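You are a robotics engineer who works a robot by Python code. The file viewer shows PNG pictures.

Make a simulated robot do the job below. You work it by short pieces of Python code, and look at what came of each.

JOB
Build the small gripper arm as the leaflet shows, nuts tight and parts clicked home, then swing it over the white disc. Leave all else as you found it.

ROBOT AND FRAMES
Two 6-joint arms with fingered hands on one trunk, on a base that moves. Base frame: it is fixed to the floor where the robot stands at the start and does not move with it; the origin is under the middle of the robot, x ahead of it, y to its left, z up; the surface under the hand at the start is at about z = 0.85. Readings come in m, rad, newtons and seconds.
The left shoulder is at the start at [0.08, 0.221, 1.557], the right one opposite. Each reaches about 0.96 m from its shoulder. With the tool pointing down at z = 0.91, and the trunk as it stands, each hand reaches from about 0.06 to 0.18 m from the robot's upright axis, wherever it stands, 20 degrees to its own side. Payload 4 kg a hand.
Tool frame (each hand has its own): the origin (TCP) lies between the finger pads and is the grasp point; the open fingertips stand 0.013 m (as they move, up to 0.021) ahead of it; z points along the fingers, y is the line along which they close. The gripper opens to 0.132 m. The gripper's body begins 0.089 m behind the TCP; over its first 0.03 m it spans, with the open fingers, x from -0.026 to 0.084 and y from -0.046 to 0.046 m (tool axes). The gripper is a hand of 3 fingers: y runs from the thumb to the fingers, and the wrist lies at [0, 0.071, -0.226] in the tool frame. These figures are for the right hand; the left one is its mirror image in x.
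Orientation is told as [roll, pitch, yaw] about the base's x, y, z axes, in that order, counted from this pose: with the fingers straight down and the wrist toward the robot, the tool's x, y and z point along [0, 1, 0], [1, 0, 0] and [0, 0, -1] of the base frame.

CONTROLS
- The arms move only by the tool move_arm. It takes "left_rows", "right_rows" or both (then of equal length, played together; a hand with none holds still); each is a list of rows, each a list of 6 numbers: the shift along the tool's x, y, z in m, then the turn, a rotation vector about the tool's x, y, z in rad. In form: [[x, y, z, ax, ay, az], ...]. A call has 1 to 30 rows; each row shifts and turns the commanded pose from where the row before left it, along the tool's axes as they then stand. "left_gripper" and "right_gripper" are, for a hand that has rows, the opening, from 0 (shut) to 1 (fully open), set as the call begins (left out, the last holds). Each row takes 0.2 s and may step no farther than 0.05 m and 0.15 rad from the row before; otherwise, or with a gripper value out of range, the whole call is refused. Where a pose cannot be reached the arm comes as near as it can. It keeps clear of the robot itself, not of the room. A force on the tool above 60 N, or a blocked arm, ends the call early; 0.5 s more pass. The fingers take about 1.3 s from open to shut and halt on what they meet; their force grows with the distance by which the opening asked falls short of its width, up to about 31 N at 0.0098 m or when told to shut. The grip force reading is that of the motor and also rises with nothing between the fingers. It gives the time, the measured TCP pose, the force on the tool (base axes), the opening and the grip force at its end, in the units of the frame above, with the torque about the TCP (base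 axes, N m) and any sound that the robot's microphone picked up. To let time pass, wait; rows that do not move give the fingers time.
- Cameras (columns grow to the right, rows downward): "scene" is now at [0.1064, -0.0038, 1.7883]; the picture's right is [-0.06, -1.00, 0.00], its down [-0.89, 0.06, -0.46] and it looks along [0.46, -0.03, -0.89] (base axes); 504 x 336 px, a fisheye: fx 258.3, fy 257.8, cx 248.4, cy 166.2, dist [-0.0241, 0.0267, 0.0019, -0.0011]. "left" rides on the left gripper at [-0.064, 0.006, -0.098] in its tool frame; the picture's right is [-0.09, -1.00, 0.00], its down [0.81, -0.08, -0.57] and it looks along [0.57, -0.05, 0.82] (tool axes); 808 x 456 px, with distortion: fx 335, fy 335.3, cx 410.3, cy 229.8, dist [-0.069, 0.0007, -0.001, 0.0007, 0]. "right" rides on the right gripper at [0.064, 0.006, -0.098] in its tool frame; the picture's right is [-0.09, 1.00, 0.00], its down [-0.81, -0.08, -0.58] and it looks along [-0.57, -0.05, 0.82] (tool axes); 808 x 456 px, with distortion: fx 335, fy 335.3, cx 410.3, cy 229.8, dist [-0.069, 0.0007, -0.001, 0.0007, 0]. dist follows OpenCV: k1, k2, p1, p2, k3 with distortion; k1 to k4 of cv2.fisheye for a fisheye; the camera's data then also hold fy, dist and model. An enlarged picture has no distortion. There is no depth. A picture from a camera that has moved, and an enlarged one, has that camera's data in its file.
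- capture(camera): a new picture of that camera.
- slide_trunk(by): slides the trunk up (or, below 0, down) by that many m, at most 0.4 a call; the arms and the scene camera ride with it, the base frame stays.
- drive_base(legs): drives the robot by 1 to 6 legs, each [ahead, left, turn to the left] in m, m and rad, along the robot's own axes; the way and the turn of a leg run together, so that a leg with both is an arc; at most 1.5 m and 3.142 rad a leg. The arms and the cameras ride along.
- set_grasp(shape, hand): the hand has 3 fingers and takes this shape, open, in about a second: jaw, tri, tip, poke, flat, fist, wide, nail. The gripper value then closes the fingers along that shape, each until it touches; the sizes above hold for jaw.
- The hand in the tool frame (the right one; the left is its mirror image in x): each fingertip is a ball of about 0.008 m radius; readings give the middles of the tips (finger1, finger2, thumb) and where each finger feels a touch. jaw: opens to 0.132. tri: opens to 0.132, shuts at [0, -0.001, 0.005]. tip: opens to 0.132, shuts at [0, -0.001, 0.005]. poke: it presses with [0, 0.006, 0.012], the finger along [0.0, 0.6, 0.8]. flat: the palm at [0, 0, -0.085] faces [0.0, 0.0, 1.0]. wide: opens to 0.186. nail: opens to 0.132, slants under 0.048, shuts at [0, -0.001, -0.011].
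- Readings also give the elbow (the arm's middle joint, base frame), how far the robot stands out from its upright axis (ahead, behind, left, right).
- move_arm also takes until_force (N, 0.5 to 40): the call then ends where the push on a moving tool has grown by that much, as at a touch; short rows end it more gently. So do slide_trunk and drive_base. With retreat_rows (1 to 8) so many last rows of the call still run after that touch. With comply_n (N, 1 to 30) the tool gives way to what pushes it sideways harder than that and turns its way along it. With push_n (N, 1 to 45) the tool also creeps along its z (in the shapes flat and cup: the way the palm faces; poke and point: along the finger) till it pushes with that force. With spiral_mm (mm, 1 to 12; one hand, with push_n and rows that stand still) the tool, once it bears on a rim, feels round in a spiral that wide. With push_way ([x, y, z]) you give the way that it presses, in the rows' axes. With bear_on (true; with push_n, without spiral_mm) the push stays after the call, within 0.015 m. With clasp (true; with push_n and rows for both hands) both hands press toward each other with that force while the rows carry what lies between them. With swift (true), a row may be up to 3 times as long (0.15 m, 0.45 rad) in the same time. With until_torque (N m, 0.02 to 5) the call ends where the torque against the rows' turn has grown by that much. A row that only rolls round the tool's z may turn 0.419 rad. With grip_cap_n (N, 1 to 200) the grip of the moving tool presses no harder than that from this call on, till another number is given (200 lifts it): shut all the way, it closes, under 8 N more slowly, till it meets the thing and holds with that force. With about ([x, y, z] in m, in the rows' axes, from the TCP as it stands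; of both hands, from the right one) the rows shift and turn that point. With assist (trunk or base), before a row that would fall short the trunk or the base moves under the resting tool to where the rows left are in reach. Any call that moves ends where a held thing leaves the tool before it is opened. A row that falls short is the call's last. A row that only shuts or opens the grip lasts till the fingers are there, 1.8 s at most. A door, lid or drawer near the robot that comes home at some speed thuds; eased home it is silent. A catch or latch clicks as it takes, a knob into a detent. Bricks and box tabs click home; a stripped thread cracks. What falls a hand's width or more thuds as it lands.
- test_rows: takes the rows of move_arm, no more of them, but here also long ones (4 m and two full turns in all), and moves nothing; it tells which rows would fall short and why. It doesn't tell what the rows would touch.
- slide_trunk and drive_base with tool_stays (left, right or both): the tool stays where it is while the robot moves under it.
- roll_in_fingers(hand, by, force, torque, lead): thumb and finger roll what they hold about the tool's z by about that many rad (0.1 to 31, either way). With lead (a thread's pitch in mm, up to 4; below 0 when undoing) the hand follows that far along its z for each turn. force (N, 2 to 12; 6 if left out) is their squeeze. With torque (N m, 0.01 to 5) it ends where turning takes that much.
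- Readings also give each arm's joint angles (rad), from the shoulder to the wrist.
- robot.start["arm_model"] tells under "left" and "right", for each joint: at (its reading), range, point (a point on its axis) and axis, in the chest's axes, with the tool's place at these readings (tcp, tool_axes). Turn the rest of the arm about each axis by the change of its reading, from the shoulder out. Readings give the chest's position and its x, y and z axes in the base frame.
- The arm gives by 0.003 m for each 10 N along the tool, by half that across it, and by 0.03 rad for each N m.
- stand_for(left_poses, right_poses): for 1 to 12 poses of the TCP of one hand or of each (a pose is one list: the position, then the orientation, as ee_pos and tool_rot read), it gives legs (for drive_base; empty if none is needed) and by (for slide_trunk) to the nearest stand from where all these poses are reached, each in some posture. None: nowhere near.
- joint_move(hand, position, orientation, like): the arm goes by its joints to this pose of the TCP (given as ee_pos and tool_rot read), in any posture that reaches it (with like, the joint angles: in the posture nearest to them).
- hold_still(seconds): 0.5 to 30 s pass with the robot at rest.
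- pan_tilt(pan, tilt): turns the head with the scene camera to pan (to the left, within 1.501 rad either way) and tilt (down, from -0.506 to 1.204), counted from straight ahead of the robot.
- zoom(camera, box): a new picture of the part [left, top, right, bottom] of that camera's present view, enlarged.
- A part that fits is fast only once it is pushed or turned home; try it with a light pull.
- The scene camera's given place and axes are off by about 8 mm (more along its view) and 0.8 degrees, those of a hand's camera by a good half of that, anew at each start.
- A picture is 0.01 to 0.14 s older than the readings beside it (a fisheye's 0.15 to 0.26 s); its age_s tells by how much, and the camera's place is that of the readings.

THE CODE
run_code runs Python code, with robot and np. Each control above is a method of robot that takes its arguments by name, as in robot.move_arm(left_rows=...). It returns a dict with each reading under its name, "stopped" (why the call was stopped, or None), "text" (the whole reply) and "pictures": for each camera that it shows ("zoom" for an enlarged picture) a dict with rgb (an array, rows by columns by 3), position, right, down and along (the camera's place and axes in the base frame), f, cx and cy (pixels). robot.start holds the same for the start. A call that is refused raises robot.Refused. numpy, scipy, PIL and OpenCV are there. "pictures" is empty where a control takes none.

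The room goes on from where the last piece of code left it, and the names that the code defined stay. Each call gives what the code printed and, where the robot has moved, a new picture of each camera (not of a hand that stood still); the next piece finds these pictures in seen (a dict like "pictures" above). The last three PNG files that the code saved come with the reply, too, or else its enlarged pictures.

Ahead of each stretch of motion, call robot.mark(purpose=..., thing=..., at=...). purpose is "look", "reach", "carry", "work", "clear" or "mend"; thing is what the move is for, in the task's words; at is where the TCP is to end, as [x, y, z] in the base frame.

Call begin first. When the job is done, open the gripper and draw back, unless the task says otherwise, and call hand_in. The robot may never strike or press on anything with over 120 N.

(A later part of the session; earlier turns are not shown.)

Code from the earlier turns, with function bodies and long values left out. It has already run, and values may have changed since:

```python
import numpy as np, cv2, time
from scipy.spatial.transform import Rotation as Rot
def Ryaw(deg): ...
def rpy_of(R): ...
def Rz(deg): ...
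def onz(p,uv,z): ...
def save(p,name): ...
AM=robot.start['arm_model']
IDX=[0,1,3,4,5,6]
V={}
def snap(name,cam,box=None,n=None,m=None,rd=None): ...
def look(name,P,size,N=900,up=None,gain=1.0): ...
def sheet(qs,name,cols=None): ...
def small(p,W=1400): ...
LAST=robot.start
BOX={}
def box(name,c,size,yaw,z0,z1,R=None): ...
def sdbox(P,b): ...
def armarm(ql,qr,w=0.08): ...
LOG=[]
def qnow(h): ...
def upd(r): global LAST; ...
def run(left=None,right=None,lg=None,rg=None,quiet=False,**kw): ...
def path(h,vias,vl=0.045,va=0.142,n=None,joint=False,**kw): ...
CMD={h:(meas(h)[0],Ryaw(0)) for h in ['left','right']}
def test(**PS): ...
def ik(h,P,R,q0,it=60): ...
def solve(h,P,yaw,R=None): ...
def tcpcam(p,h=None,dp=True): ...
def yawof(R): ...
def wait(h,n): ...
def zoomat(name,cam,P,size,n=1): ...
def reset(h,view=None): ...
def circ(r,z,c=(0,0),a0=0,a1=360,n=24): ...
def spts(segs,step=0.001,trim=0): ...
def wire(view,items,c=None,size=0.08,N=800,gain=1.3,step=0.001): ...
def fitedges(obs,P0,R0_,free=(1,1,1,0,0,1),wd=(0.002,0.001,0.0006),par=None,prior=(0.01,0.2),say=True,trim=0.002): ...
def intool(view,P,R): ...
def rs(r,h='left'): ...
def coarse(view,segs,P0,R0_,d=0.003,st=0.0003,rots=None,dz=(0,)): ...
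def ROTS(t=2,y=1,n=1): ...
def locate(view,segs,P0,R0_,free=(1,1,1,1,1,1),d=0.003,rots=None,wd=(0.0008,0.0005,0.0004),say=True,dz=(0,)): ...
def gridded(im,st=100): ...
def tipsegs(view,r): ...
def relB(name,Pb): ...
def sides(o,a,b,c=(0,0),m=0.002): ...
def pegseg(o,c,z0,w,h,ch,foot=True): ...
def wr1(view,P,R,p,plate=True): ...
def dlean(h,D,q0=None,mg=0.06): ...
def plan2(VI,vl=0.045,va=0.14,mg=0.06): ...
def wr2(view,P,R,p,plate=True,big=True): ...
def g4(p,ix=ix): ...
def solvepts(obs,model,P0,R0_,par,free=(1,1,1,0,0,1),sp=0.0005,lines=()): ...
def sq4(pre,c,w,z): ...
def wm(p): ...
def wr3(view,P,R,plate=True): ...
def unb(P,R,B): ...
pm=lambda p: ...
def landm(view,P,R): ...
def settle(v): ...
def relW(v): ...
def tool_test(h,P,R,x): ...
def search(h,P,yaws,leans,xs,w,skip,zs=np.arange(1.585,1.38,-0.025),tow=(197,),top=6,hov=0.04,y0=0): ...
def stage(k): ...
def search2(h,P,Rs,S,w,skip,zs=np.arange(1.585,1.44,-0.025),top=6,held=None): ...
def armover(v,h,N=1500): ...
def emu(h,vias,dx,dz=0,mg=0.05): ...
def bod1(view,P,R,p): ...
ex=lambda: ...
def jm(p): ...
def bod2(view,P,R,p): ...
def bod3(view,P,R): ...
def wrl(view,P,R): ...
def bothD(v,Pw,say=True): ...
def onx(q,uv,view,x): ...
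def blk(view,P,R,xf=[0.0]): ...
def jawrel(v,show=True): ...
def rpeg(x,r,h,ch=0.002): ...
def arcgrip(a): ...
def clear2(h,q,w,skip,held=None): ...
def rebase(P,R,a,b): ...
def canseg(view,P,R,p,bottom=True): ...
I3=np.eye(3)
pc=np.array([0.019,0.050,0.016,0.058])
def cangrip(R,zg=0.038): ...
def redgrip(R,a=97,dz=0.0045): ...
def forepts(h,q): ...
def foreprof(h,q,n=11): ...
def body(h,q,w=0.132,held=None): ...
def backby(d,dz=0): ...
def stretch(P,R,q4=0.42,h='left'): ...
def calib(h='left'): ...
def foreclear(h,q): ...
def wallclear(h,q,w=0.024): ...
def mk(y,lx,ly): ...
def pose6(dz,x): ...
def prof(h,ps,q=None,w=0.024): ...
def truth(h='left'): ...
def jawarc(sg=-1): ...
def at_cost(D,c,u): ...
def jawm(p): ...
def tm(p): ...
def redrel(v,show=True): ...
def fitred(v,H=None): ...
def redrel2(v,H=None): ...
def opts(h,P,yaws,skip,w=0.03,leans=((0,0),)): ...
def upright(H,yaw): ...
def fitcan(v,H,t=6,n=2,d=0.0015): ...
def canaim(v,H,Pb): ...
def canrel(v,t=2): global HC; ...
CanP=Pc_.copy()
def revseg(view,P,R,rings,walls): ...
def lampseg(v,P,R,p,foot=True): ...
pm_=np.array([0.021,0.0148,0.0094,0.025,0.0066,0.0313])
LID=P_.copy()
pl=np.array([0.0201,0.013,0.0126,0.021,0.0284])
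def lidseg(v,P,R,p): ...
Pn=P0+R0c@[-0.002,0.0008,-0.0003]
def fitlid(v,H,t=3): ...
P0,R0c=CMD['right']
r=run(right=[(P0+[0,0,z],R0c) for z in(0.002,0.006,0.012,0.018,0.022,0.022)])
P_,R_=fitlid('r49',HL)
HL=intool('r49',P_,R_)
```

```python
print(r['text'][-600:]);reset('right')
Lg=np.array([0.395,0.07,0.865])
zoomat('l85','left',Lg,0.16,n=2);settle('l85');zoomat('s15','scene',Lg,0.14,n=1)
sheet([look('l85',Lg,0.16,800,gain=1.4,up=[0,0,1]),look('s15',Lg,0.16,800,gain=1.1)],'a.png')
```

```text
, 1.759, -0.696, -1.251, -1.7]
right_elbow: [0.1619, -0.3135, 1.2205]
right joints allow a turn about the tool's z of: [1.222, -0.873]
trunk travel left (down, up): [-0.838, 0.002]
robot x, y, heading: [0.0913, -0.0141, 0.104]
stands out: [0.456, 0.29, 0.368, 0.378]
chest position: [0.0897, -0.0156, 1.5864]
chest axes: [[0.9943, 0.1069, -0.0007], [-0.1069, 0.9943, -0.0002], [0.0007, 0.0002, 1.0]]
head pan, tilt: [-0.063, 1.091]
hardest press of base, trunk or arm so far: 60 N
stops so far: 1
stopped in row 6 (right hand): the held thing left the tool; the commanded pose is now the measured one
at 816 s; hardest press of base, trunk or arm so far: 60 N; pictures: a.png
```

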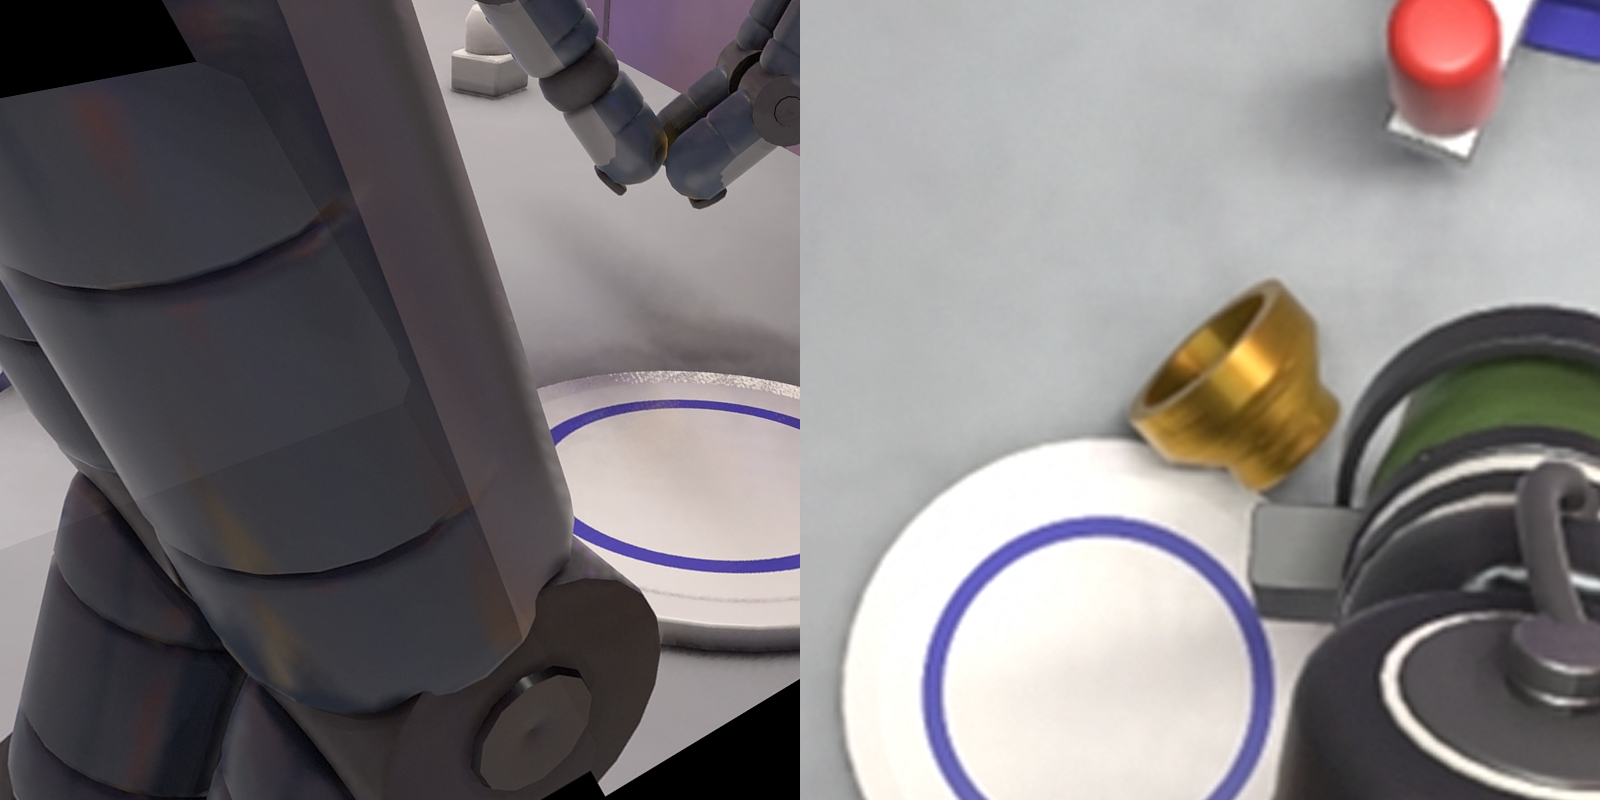

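```python
seen_=set()
for c,r_,_ in LOG:
    for h in('left','right'):
        k=(r_[h+'_shape'],round(r_[h+'_width']*100))
        if k[0]!='jaw' and k not in seen_:seen_.add(k);print(h,k,r_[h+'_width'],r_[h+'_fingertips'])
robot.mark(purpose='mend',thing='gold lid: pick it up from its side',at=[0.395,0.075,0.872])
r=robot.set_grasp(shape='tip',hand='right');upd(r);print(r['right_fingertips'],r['right_width'])
zoomat('r50','right',Lg,0.09,n=1);settle('r50');zoomat('l86','left',CMD['right'][0]+[0,0,0.04],0.2,n=1)
save(small(V['l86'],1000),'b.png')
qA=look('r50',Lg+[0,0,0.003],0.075,800,gain=1.3,up=[0,0,1]);qB=look('s15',Lg+[0,0,0.003],0.075,800,gain=1.1)
sheet([gridded(qA['rgb']),gridded(qB['rgb'])],'a.png')
```

```text
left ('nail', 3) 0.0342 [[-0.0117, 0.0247, -0.0113], [0.012, 0.0246, -0.0107], [0.0001, -0.0266, -0.012]]
left ('nail', 1) 0.0092 [[-0.0124, 0.01, -0.0121], [0.0118, 0.0126, -0.0103], [0.0003, -0.0122, -0.0126]]
left ('nail', 0) 0.0003 [[-0.0128, 0.0061, -0.0112], [0.0123, 0.0066, -0.011], [-0.0004, -0.0074, -0.0121]]
left ('nail', 2) 0.0238 [[-0.0111, 0.0199, -0.0106], [0.0121, 0.0205, -0.0107], [0.0002, -0.021, -0.012]]
left ('tip', 4) 0.0411 [[-0.0125, 0.0284, 0.0048], [0.0119, 0.0278, 0.0052], [0.0003, -0.0288, 0.0045]]
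left ('tip', 3) 0.034 [[-0.0117, 0.0238, 0.0047], [0.0117, 0.0247, 0.0051], [-0.0004, -0.0262, 0.0049]]
left ('tip', 2) 0.0232 [[-0.0118, 0.0178, 0.0049], [0.0122, 0.0196, 0.0052], [0.0005, -0.0202, 0.0029]]
[[0.0118, 0.0694, 0.0065], [-0.0121, 0.0666, 0.0078], [-0.0004, -0.0684, 0.0069]] 0.1304
at 817 s; hardest press of base, trunk or arm so far: 60 N; pictures: scene, right, b.png, a.png
```

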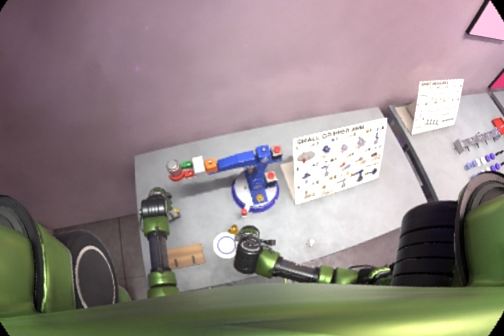

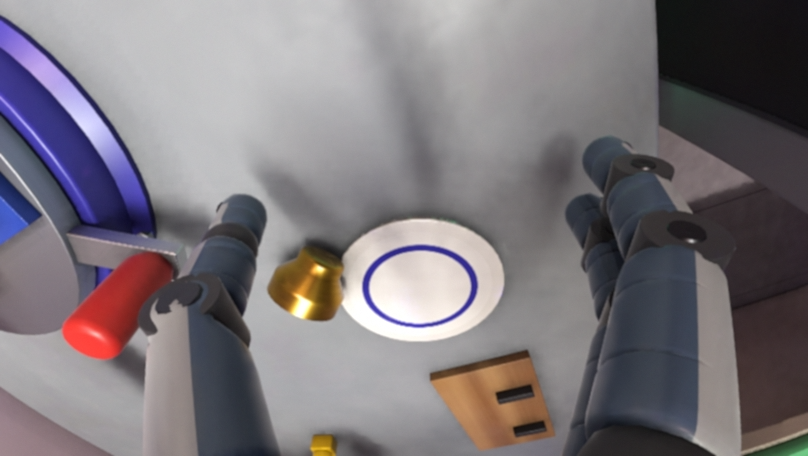

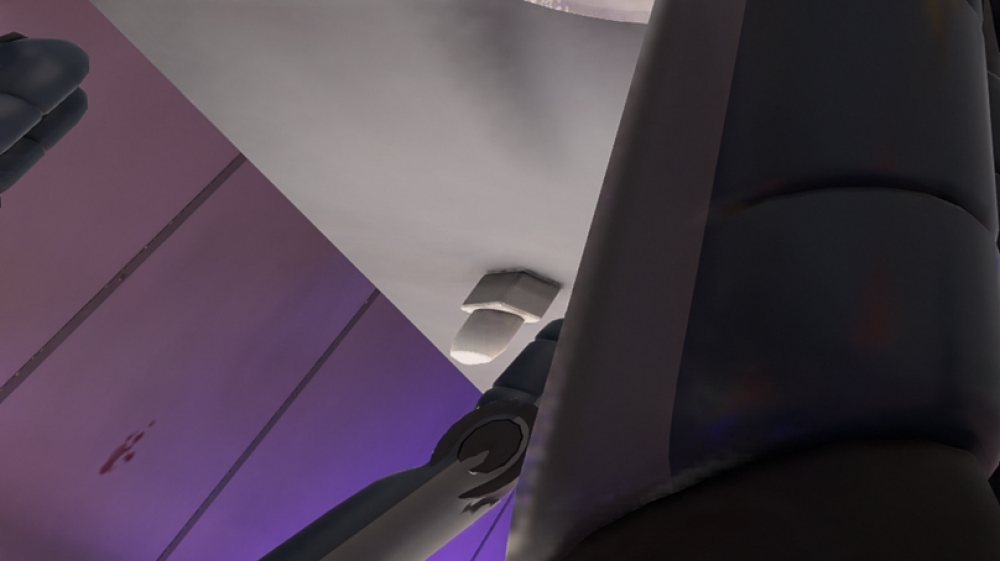

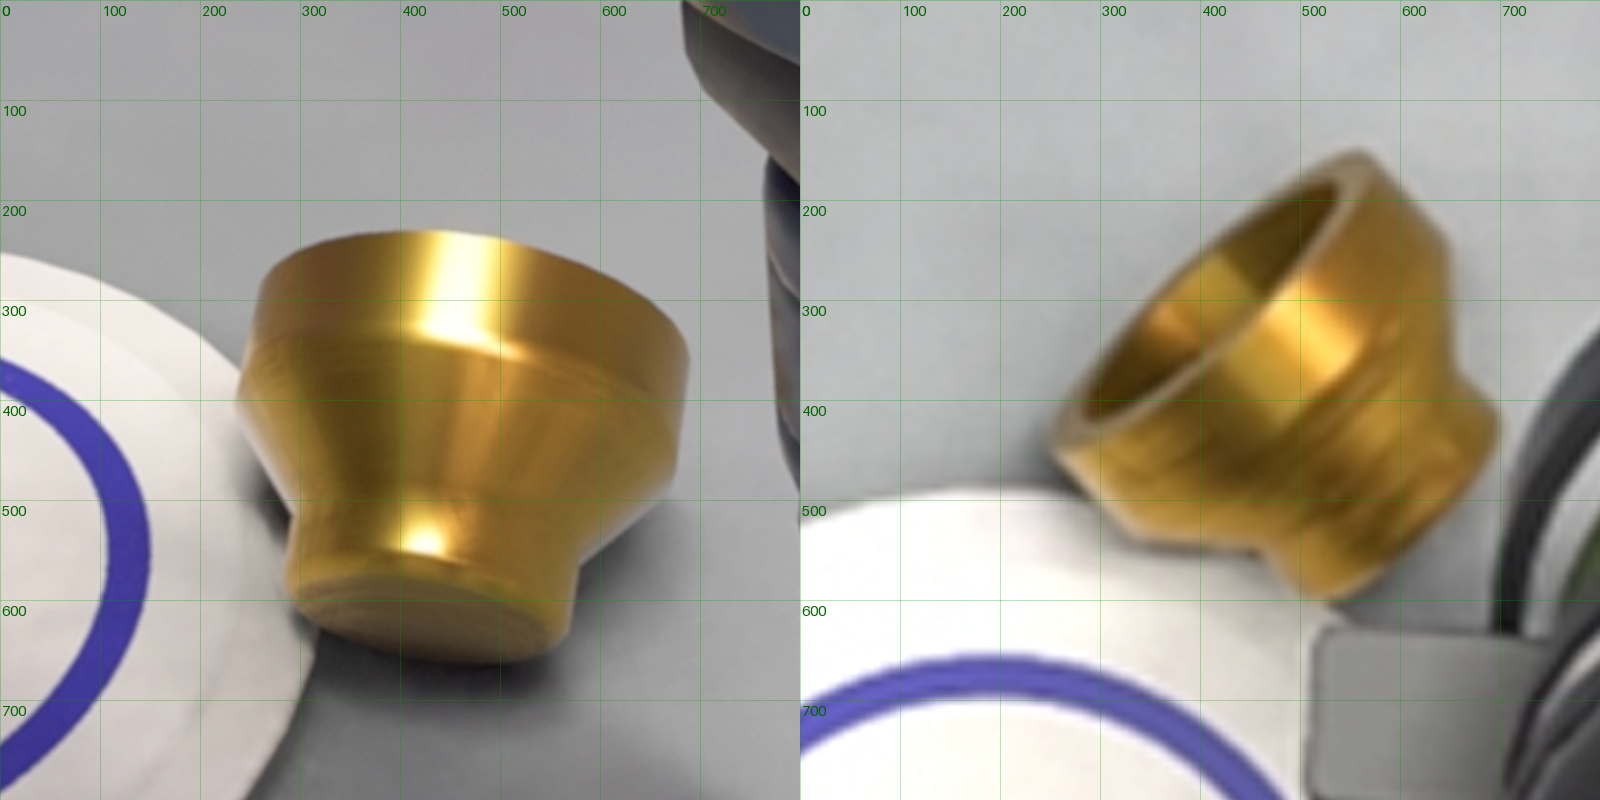

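```python
def axisR(hd,el):
    a=Rz(hd)@[np.cos(np.radians(el)),0,np.sin(np.radians(el))];y=Rz(hd)@[0,1,0];return np.c_[np.cross(y,a),y,a]
def lidside(v,P,R,p):
    Rs,h1,Rk,h2,h3=p;return revseg(v,P,R,[(Rs-0.0001,0.0003,80,1),(Rk-0.0003,h3-0.0005,80,0)],[(Rs,0.001,Rs,h1-0.002),(Rk,h2+0.001,Rk,h3-0.0015)])
def lidm(p):return {'a':(0,0,0.0),'b':(0,0,0.0279)}
# start values: the middles of the rim and of the knob's top in the right view
R0_=axisR(228,-26);Pb0=onz(qA,(474,315),0.851+0.0232).reshape(3);Pk0=onz(qA,(428,612),0.851+0.0111).reshape(3);print(Pb0,Pk0,np.degrees(np.arctan2(*(Pk0-Pb0)[1::-1])),np.linalg.norm(Pk0-Pb0))
R0_=axisR(np.degrees(np.arctan2(*(Pk0-Pb0)[1::-1])),-26)
P_,R_=coarse('r50',lidside('r50',Pb0,R0_,pl),Pb0,R0_,d=0.002,st=0.0005,rots=ROTS(3,3,1))
for k in range(3):P_,R_,_=fitedges([('r50',lidside('r50',P_,R_,pl))],P_,R_,free=(1,1,1,1,1,1),wd=(0.001,0.0006,0.0004),say=(k==2))
ax_=R_[:,2];print(P_,'axis heading',np.degrees(np.arctan2(ax_[1],ax_[0]))%360,'elev',np.degrees(np.arcsin(ax_[2])))
full=circ(0.0201,0)+circ(0.0201,0.012)+circ(0.0126,0.021)+circ(0.0126,0.028)+circ(0.0166,0)
print('lowest',(spts(full)[0]@R_.T+P_)[:,2].min())
sheet([wire('r50',[(lidside('r50',P_,R_,pl),P_,R_),(full,P_,R_,(255,0,255))],size=0.06,N=800,gain=1.3),wire('s15',[(full,P_,R_,(255,0,255))],size=0.07,N=800)],'a.png');PLd,RLd=P_,R_
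```

```text
[0.4034 0.0713 0.8742] [0.3878 0.0497 0.8621] -125.85114712823426 0.029259583518567046
fit [0.4025 0.0697 0.8736] rpy [-165.98   65.35   68.43] par [] rms mm 0.04
[0.4025 0.0697 0.8736] axis heading 233.07262696641297 elev -23.871209439237592
lowest 0.8504547908961402
at 817 s; hardest press of base, trunk or arm so far: 60 N; pictures: a.png
```

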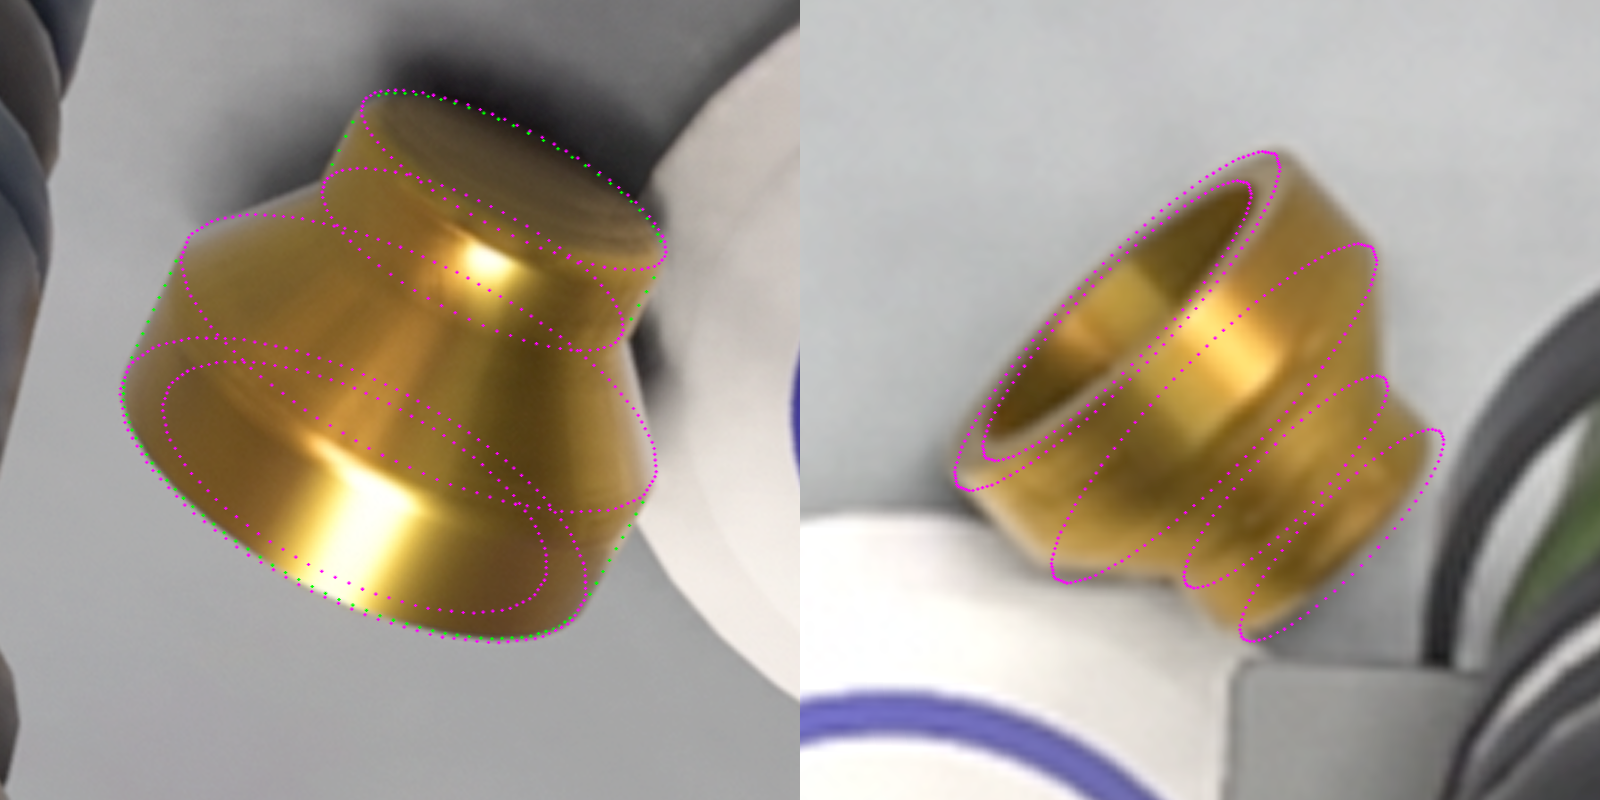

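```python
def lidgrip(P,R,leanback=12,skew=13,a=0.0055,deep=0.001):
    ax_=R[:,2];hd=np.degrees(np.arctan2(ax_[1],ax_[0]));t=Rz(hd-90)@[1,0,0];e=Rz(hd)@[np.cos(np.radians(leanback)),0,-np.sin(np.radians(leanback))]
    z=np.cross(e,t);c,s=np.cos(np.radians(skew)),np.sin(np.radians(skew));Rt=np.c_[c*e-s*t,s*e+c*t,z]
    return P+ax_*a+z*deep-Rt@[-0.006,0,0.0048],Rt
Pgl,Rgl=lidgrip(PLd,RLd);print(Pgl,np.degrees(rpy_of(Rgl)),np.linalg.det(Rgl))
for n,t in(('B',[0.012,0.026,0.005]),('A',[-0.012,0.026,0.005]),('T',[0,-0.026,0.0045])):
    w_=Pgl+Rgl@t;l=RLd.T@(w_-PLd);print(n,'axial %.1f radial %.1f'%(l[2]*1000,np.hypot(l[0],l[1])*1000),'z',w_[2].round(4))
upd(LAST);BOX.pop('lid',None);qp,m=solve('right',Pgl,yawof(Rgl),Rgl);print(qp[IDX].round(2),m,clear2('right',qp,0.056,()))
HL0=(Rgl.T@(PLd-Pgl),Rgl.T@RLd);print(HL0[0],HL0[1][:,2])
def levelpose(H,psi,Pb):
    a=H[1][:,2];zz=np.array([0,0,1.])-a*a[2];zz/=np.linalg.norm(zz);A=np.c_[zz,np.cross(a,zz),a];R=Rz(psi)@A.T;return np.array(Pb)-R@H[0],R
Seat=CanP+[0,0,0.05]
rng=np.random.default_rng(0);rg=np.array(AM['right']['range'])
for psi in(20,35,50,65,80,95):
    P,R=levelpose(HL0,psi,Seat);sol={}
    for k in range(30):
        q0=rg[:,0]+(rg[:,1]-rg[:,0])*rng.random(7);q0[0]=-0.8;q0[1]=0.2;q0[3]=1.8;q,ok,m=ik('right',P,R,q0)
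        if ok and m>0.03:sol[tuple(q[IDX].round(1))]=(q,m)
    for q,m in sol.values():print(psi,P,q[IDX].round(2),round(float(m),2),clear2('right',q,0.04,('table','m_can')),'to left arm',armarm(qnow('left'),q,0.04))
```

```text
[0.3966 0.0596 0.8738] [-11.701    2.6807 155.7979] 0.9999999999999999
B axial 28.6 radial 21.6 z 0.8653
A axial 5.7 radial 26.7 z 0.8702
T axial 5.6 radial 26.7 z 0.8707
[-1.07 -0.16  1.48 -0.79 -1.26 -1.24] 0.7460616008325891 {'table': 0.007, 'turntable': 0.027, 'handle': 0.007}
[-0.0112 -0.0012  0.0027] [0.9535 0.2201 0.2057]
20 [0.4906 0.2294 1.2071] [-1.11 -0.12  1.7   1.55  0.19 -0.29] 0.75 {'model': 0.015} to left arm 0.0011
20 [0.4906 0.2294 1.2071] [-1.11 -0.12  1.7  -1.59 -0.19  2.85] 0.15 {'model': 0.015} to left arm 0.0011
35 [0.4909 0.2281 1.2071] [-0.93 -0.18  1.76 -1.54  0.25  2.81] 0.19 {'model': 0.009} to left arm 0.0193
35 [0.4909 0.2281 1.2071] [-0.93 -0.18  1.76  1.6  -0.25 -0.33] 0.81 {'model': 0.009} to left arm 0.0193
50 [0.4915 0.2269 1.2071] [-0.74 -0.16  1.74 -1.56  0.7   2.83] 0.17 {'model': 0.005} to left arm 0.0314
50 [0.4915 0.2269 1.2071] [-0.74 -0.16  1.74  1.58 -0.71 -0.31] 0.82 {'model': 0.005} to left arm 0.0314
65 [0.4924 0.2259 1.2071] [-0.58 -0.08  1.66 -1.56  1.13  2.84] 0.16 {'model': 0.001} to left arm 0.0427
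65 [0.4924 0.2259 1.2071] [-0.58 -0.08  1.66  1.58 -1.13 -0.3 ] 0.88 {'model': 0.001} to left arm 0.0427
80 [0.4935 0.2252 1.2071] [-0.48  0.05  1.51 -1.55  1.49  2.83] 0.17 {'model': -0.028} to left arm 0.0562
80 [0.4935 0.2252 1.2071] [-0.48  0.05  1.51  1.59 -1.49 -0.31] 0.52 {'model': -0.028} to left arm 0.0563
95 [0.4947 0.2248 1.2071] [-0.43  0.22  1.3   1.58 -1.8  -0.35] 0.21 {'model': -0.041} to left arm 0.0629
95 [0.4947 0.2248 1.2071] [-0.43  0.22  1.3  -1.56  1.8   2.79] 0.21 {'model': -0.041} to left arm 0.0629
at 817 s; hardest press of base, trunk or arm so far: 60 N; pictures: none, as the robot has not moved
```

```python
zoomat('r51','right',[0.465,0.028,0.91],0.07,n=1);settle('r51')
qh=look('r51',[0.465,0.028,0.91],0.08,700,gain=1.2,up=[0,0,1]);qs_=look('s15',[0.465,0.028,0.91],0.08,700);qt=look('s11',[0.465,0.028,0.91],0.08,700)
sheet([gridded(qh['rgb']),gridded(qt['rgb'])],'a.png')
def detail(h,q,w,skip=(),top=4,held=None):
    L=body(h,q,w,held);P=np.array([l[0] for l in L]);r=np.array([l[1] for l in L]);o=[]
    for n,b in BOX.items():
        if n in skip:continue
        d=sdbox(P,b)-r;i=d.argmin();o.append((round(float(d[i]),4),n,L[i][2],P[i].round(3)))
    return sorted(o,key=lambda t:t[0])[:top]
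for psi in(35,50):
    P,R=levelpose(HL0,psi,Seat);q=ik('right',P,R,np.array([-0.74,-0.16,0,1.74,1.58,-0.71,-0.31]))[0];print(psi,detail('right',q,0.04,('table','m_can')))
    A=body('left',qnow('left'),0.04);B=body('right',q,0.04);D=np.linalg.norm(np.array([a[0] for a in A])[:,None]-np.array([b[0] for b in B])[None],axis=2)-np.array([a[1] for a in A])[:,None]-np.array([b[1] for b in B])[None];i,j=np.unravel_index(D.argmin(),D.shape);print(D.min(),A[i][2],A[i][0],B[j][2],B[j][0])
```

```text
35 [(0.0094, 'm_body', 'finger', array([0.484, 0.17 , 1.197])), (0.0159, 'm_red', 'finger', array([0.484, 0.17 , 1.197])), (0.0219, 'm_body2', 'finger', array([0.484, 0.17 , 1.197])), (0.0274, 'm_green', 'tip', array([0.499, 0.189, 1.2  ]))]
0.019315377514879443 wrist [0.3706 0.2801 1.1395] finger [0.4126 0.2177 1.1838]
50 [(0.0055, 'm_body', 'finger', array([0.488, 0.158, 1.193])), (0.0165, 'm_red', 'finger', array([0.488, 0.158, 1.193])), (0.02, 'm_body2', 'finger', array([0.488, 0.158, 1.193])), (0.0241, 'm_green', 'tip', array([0.505, 0.18 , 1.198]))]
0.031430710217946724 wrist [0.3706 0.2801 1.1395] finger [0.4362 0.2247 1.1896]
at 817 s; hardest press of base, trunk or arm so far: 60 N; pictures: a.png
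```

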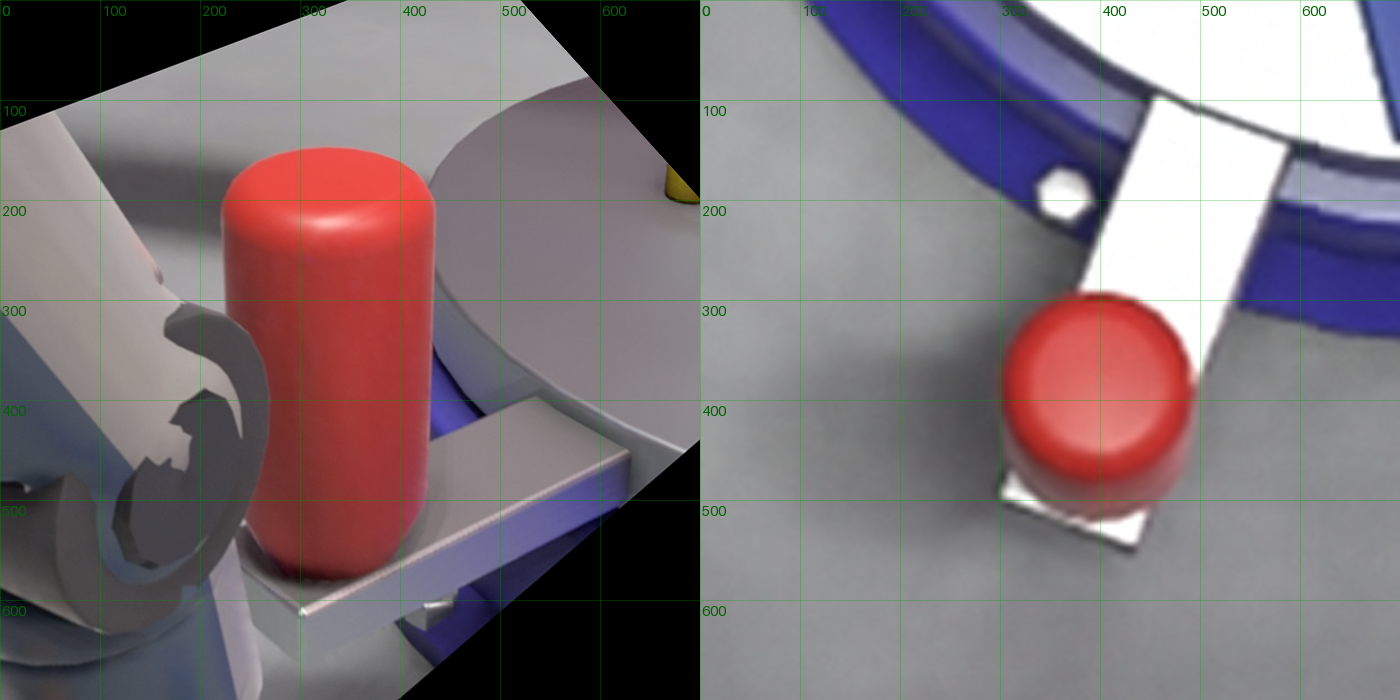

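```python
import inspect
print(pl,pm_,pc,HL0,PLd,RLd[:,2],Pgl,np.degrees(rpy_of(Rgl)))
print([k for k in V][-12:])
snap('s16','scene');save(small(V['s16']),'a.png')
snap('r52','right');save(small(V['r52']),'b.png')
snap('l87','left');save(small(V['l87']),'c.png')
```

```text
[0.0201 0.013  0.0126 0.021  0.0284] [0.021  0.0148 0.0094 0.025  0.0066 0.0313] [0.019 0.05  0.016 0.058] (array([-0.0112, -0.0012,  0.0027]), array([[-0.2241,  0.2014,  0.9535],
       [ 0.0617, -0.9735,  0.2201],
       [ 0.9726,  0.1081,  0.2057]])) [0.4025 0.0697 0.8736] [-0.5494 -0.731  -0.4047] [0.3966 0.0596 0.8738] [-11.701    2.6807 155.7979]
['l81', 'r47', 'l82', 'l83', 'r48', 'l84', 'r49', 'l85', 's15', 'r50', 'l86', 'r51']
at 817 s; hardest press of base, trunk or arm so far: 60 N; pictures: a.png, b.png, c.png
```

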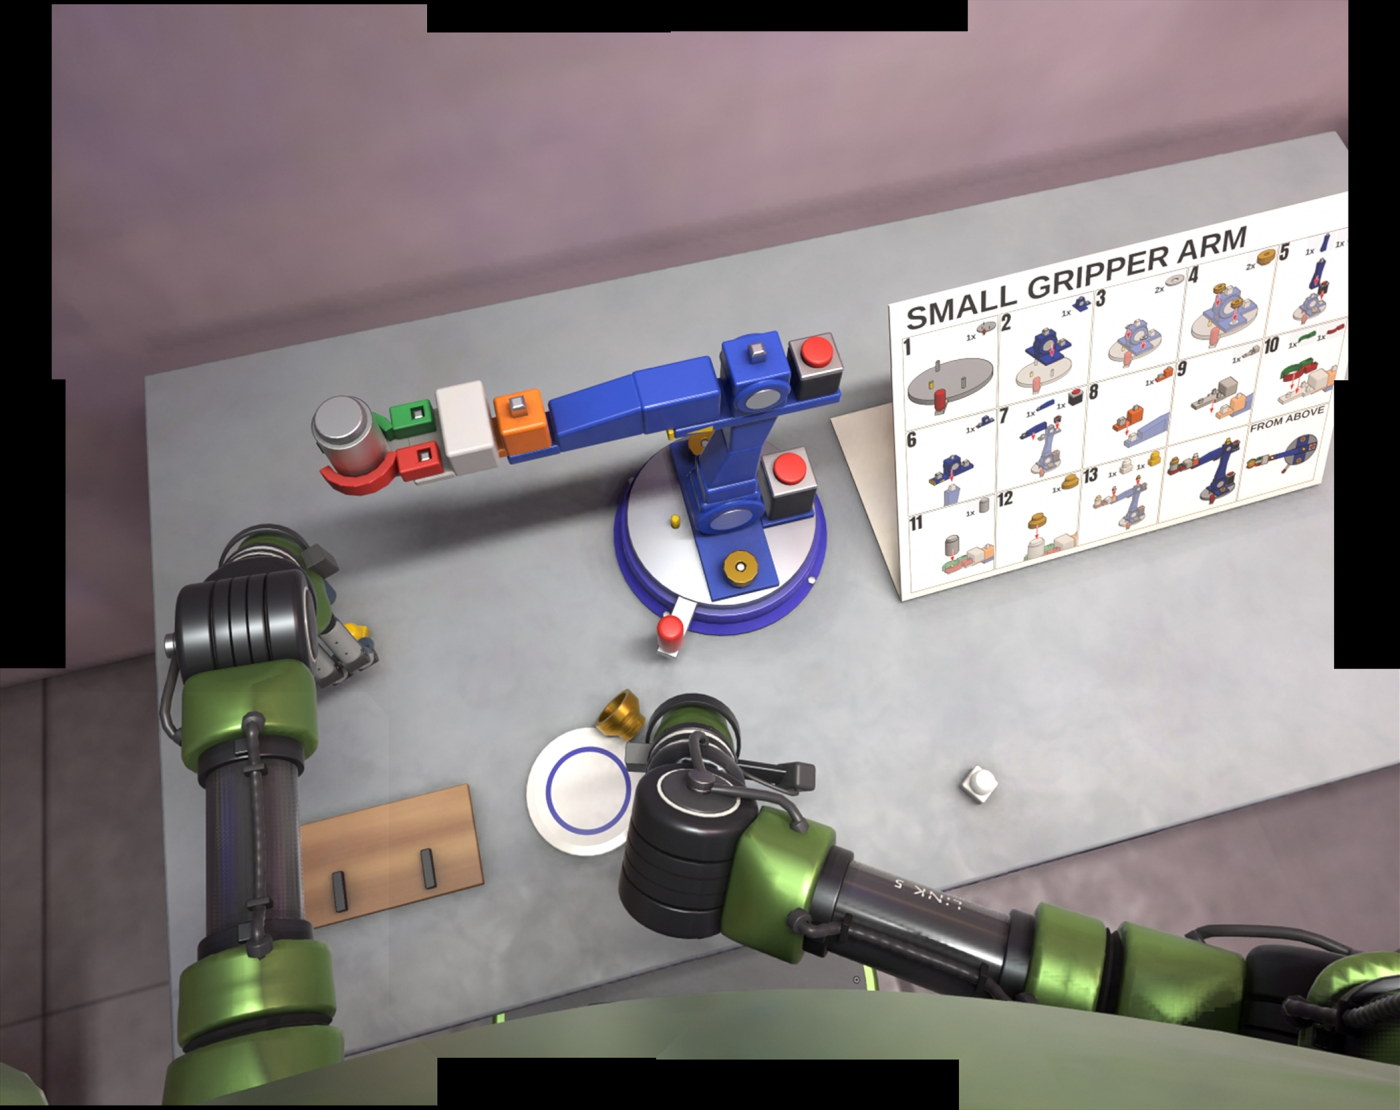

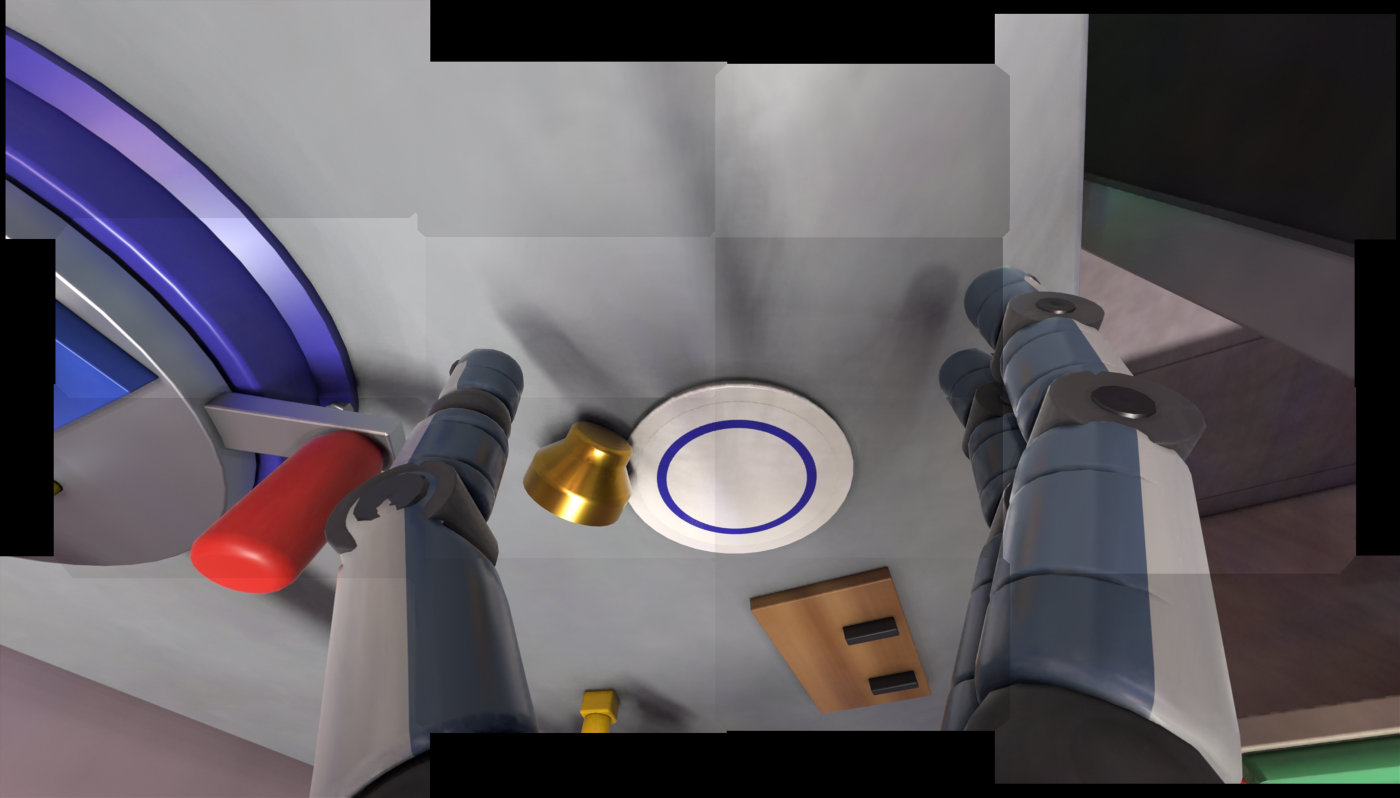

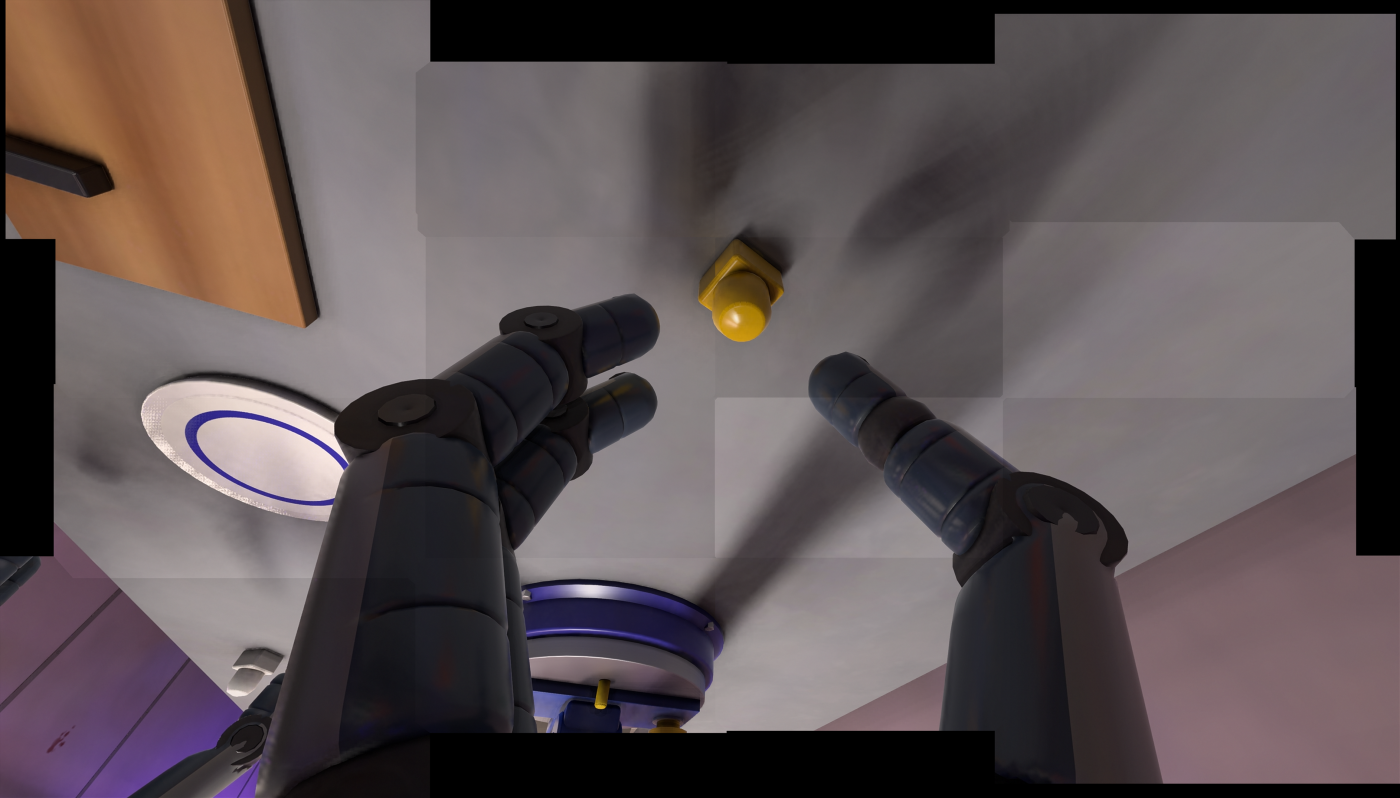

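```python
print(list(BOX)); print(BOX['handle'], [ (k,BOX[k]) for k in BOX if 'body' in k or 'grey' in k])
Seat=CanP+[0,0,0.05]
def tips(P,R,w): return [P+R@np.array(v) for v in[(0.012,w/2+0.008,0.005),(-0.012,w/2+0.008,0.005),(0,-w/2-0.009,0.004)]]
for lb in (12,16,20):
  for sk in (11,13):
    P,R=lidgrip(PLd,RLd,leanback=lb,skew=sk)
    q,m=solve('right',P,yawof(R),R)
    T=tips(P,R,0.037)
    loc=[RLd.T@(t-PLd) for t in T]
    print(lb,sk,P,np.degrees(rpy_of(R)).round(1),'m',round(m,2),'tip z',[round(t[2],4) for t in T],'ax',[round(l[2]*1000,1) for l in loc],'rad',[round(np.hypot(l[0],l[1])*1000,1) for l in loc],'B to disc c %.4f'%np.hypot(*(tips(P,R,0.05)[0][:2]-[0.3364,0.0861])),detail('right',q,0.05,top=3))
```

```text
['table', 'leaflet', 'stand', 'turntable', 'studs', 'handle', 'white', 'yellow', 'bar2', 'wall', 'm_sh', 'm_motA', 'm_col', 'm_elp', 'm_el', 'm_elq', 'm_fore', 'm_fore1', 'm_fore2', 'm_motB', 'm_wr', 'm_wrq', 'm_wr2', 'm_body', 'm_body2', 'm_body3', 'm_green', 'm_red', 'm_can']
(array([0.465 , 0.028 , 0.8954]), array([[1., 0., 0.],
       [0., 1., 0.],
       [0., 0., 1.]]), array([0.011 , 0.011 , 0.0396])) [('m_body', (array([0.517 , 0.1627, 1.1548]), array([[-0.294 , -0.9558,  0.    ],
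       [ 0.9558, -0.294 ,  0.    ],
       [ 0.    ,  0.    ,  1.    ]]), array([0.0155, 0.0255, 0.0198]))), ('m_body2', (array([0.5078, 0.1929, 1.1485]), array([[-0.294 , -0.9558,  0.    ],
       [ 0.9558, -0.294 ,  0.    ],
       [ 0.    ,  0.    ,  1.    ]]), array([0.016 , 0.025 , 0.0135]))), ('m_body3', (array([0.496 , 0.2311, 1.1455]), array([[-0.294 , -0.9558,  0.    ],
       [ 0.9558, -0.294 ,  0.    ],
       [ 0.    ,  0.    ,  1.    ]]), array([0.024 , 0.015 , 0.0105])))]
12 11 [0.3964 0.0597 0.8738] [-11.8   2.3 153.8] m 0.72 tip z [np.float64(0.8654), np.float64(0.8703), np.float64(0.871)] ax [np.float64(28.0), np.float64(4.9), np.float64(6.2)] rad [np.float64(22.8), np.float64(27.2), np.float64(28.1)] B to disc c 0.0338 [(0.0072, 'table', 'tip', array([0.362, 0.065, 0.865])), (0.0092, 'handle', 'finger', array([0.432, 0.033, 0.915])), (0.0292, 'turntable', 'tip', array([0.431, 0.036, 0.904]))]
12 13 [0.3966 0.0596 0.8738] [-11.7   2.7 155.8] m 0.75 tip z [np.float64(0.8653), np.float64(0.8701), np.float64(0.8712)] ax [np.float64(28.7), np.float64(5.9), np.float64(5.2)] rad [np.float64(22.1), np.float64(27.2), np.float64(28.1)] B to disc c 0.0347 [(0.007, 'table', 'tip', array([0.362, 0.063, 0.865])), (0.0084, 'handle', 'finger', array([0.433, 0.035, 0.915])), (0.0284, 'turntable', 'tip', array([0.431, 0.038, 0.904]))]
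16 11 [0.3963 0.0596 0.8734] [-15.7   3.  153.7] m 0.77 tip z [np.float64(0.8639), np.float64(0.8704), np.float64(0.871)] ax [np.float64(28.2), np.float64(4.8), np.float64(6.2)] rad [np.float64(22.7), np.float64(27.2), np.float64(28.1)] B to disc c 0.0337 [(0.0056, 'table', 'tip', array([0.363, 0.065, 0.864])), (0.011, 'handle', 'finger', array([0.43 , 0.031, 0.914])), (0.0306, 'turntable', 'tip', array([0.429, 0.035, 0.903]))]
16 13 [0.3965 0.0595 0.8734] [-15.6   3.6 155.6] m 0.78 tip z [np.float64(0.8637), np.float64(0.8702), np.float64(0.8712)] ax [np.float64(28.9), np.float64(5.8), np.float64(5.2)] rad [np.float64(21.9), np.float64(27.2), np.float64(28.1)] B to disc c 0.0346 [(0.0053, 'table', 'tip', array([0.363, 0.064, 0.863])), (0.0102, 'handle', 'finger', array([0.431, 0.032, 0.915])), (0.0298, 'turntable', 'tip', array([0.43 , 0.036, 0.904]))]
20 11 [0.3963 0.0595 0.8729] [-19.7   3.7 153.4] m 0.77 tip z [np.float64(0.8624), np.float64(0.8705), np.float64(0.8709)] ax [np.float64(28.3), np.float64(4.7), np.float64(6.2)] rad [np.float64(22.6), np.float64(27.2), np.float64(28.1)] B to disc c 0.0337 [(0.004, 'table', 'tip', array([0.363, 0.065, 0.862])), (0.0128, 'handle', 'finger', array([0.428, 0.028, 0.913])), (0.0317, 'turntable', 'tip', array([0.427, 0.037, 0.892]))]
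20 13 [0.3964 0.0594 0.8729] [-19.5   4.4 155.3] m 0.77 tip z [np.float64(0.8622), np.float64(0.8702), np.float64(0.8713)] ax [np.float64(29.0), np.float64(5.7), np.float64(5.2)] rad [np.float64(21.8), np.float64(27.2), np.float64(28.1)] B to disc c 0.0346 [(0.0037, 'table', 'tip', array([0.363, 0.064, 0.862])), (0.012, 'handle', 'finger', array([0.429, 0.03 , 0.914])), (0.0309, 'turntable', 'tip', array([0.428, 0.038, 0.892]))]
at 817 s; hardest press of base, trunk or arm so far: 60 N; pictures: none, as the robot has not moved
```

```python
Pgl,Rgl=lidgrip(PLd,RLd,leanback=14,skew=11,deep=0.0005)
box('lid',PLd+RLd[:,2]*0.012,(0.042,0.03),143,0.851,0.893)
Pa=Pgl+Rgl@[0,0.001,-0.040]
ps=path('right',[(CMD['right'][0]*0.6+Pa*0.4+[0,0,0.014],Rot.from_rotvec(Rot.from_matrix(Rgl@CMD['right'][1].T).as_rotvec()*0.45).as_matrix()@CMD['right'][1]),(Pa,Rgl)],vl=0.018,va=0.09)
print(Pa,len(ps))
q=qnow('right')
for i,(P,R) in enumerate(ps):
    q=ik('right',P,R,q)[0];w=max(0.05,0.13-0.02*max(0,i-0.5))
    print(i,P,round(w,3),[(d[0],d[1],d[2]) for d in detail('right',q,w,top=3)])
test(right=ps)
```

```text
[0.3896 0.0523 0.9129] 9
0 [0.3358 0.0022 0.9033] 0.13 [(0.0278, 'lid', 'tip'), (0.0394, 'handle', 'finger'), (0.0401, 'table', 'tip')]
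1 [0.34   0.0061 0.9089] 0.12 [(0.028, 'lid', 'tip'), (0.0394, 'handle', 'tip'), (0.0451, 'table', 'tip')]
2 [0.3471 0.0127 0.9161] 0.1 [(0.028, 'lid', 'tip'), (0.0405, 'handle', 'tip'), (0.0512, 'table', 'tip')]
3 [0.355  0.0201 0.9198] 0.08 [(0.0261, 'lid', 'tip'), (0.0406, 'handle', 'tip'), (0.0542, 'table', 'tip')]
4 [0.3636 0.028  0.9198] 0.06 [(0.0213, 'lid', 'tip'), (0.04, 'handle', 'tip'), (0.0539, 'table', 'tip')]
5 [0.3726 0.0364 0.919 ] 0.05 [(0.0165, 'lid', 'tip'), (0.0357, 'handle', 'tip'), (0.0526, 'table', 'tip')]
6 [0.3816 0.0449 0.9166] 0.05 [(0.0142, 'lid', 'tip'), (0.028, 'handle', 'tip'), (0.0497, 'table', 'tip')]
7 [0.3876 0.0504 0.914 ] 0.05 [(0.0128, 'lid', 'tip'), (0.0227, 'handle', 'tip'), (0.046, 'turntable', 'tip')]
8 [0.3896 0.0523 0.9129] 0.05 [(0.0104, 'lid', 'tip'), (0.0209, 'handle', 'tip'), (0.0438, 'turntable', 'tip')]
every row is in reach
at 817 s; hardest press of base, trunk or arm so far: 60 N; pictures: scene
```

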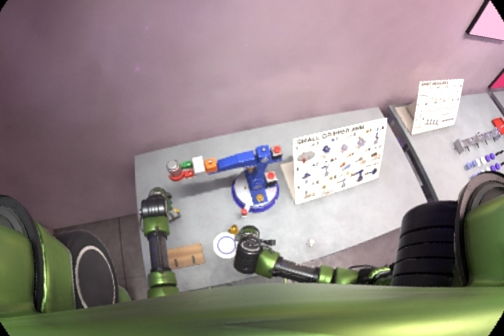

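```python
robot.mark(purpose='mend',thing='gold lid',at=[float(x) for x in Pgl])
r=run(right=ps,rg=0.049/0.132)
print(r['text'][-600:])
zoomat('r53','right',PLd+RLd[:,2]*0.012,0.09,n=2);settle('r53')
save(look('r53',PLd+RLd[:,2]*0.012,0.09,900,gain=1.2),'a.png')
```

```text
t=819.4 stopped: None {"right joints allow a turn about the tool's z of": [4.538, -1.222], 'hardest press of base, trunk or arm so far': '60 N', 'stops so far': 1}
  right [0.3873 0.0518 0.9137] [-13.46   2.58 153.9 ] err mm [-2.3 -0.5  0.8] F [0.4, 0.5, -0.2] M [0.02, -0.02, -0.04] w 0.0487 grip 0.0 q [-1.1  -0.23  1.67 -0.78 -1.36 -1.25] chest z 1.5864
0051], [-0.0121, 0.0325, 0.0057], [-0.0002, -0.0323, 0.0042]]
right_joint angles: [-1.105, -0.234, 0.0, 1.674, -0.784, -1.363, -1.253]
right_elbow: [0.1719, -0.2737, 1.2114]
right joints allow a turn about the tool's z of: [4.538, -1.222]
trunk travel left (down, up): [-0.838, 0.002]
robot x, y, heading: [0.0913, -0.0141, 0.104]
stands out: [0.456, 0.29, 0.368, 0.337]
chest position: [0.0898, -0.0153, 1.5864]
chest axes: [[0.9943, 0.1069, -0.0008], [-0.1069, 0.9943, -0.0003], [0.0007, 0.0004, 1.0]]
head pan, tilt: [-0.063, 1.091]
hardest press of base, trunk or arm so far: 60 N
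stops so far: 1
at 819 s; hardest press of base, trunk or arm so far: 60 N; pictures: scene, right, a.png
```

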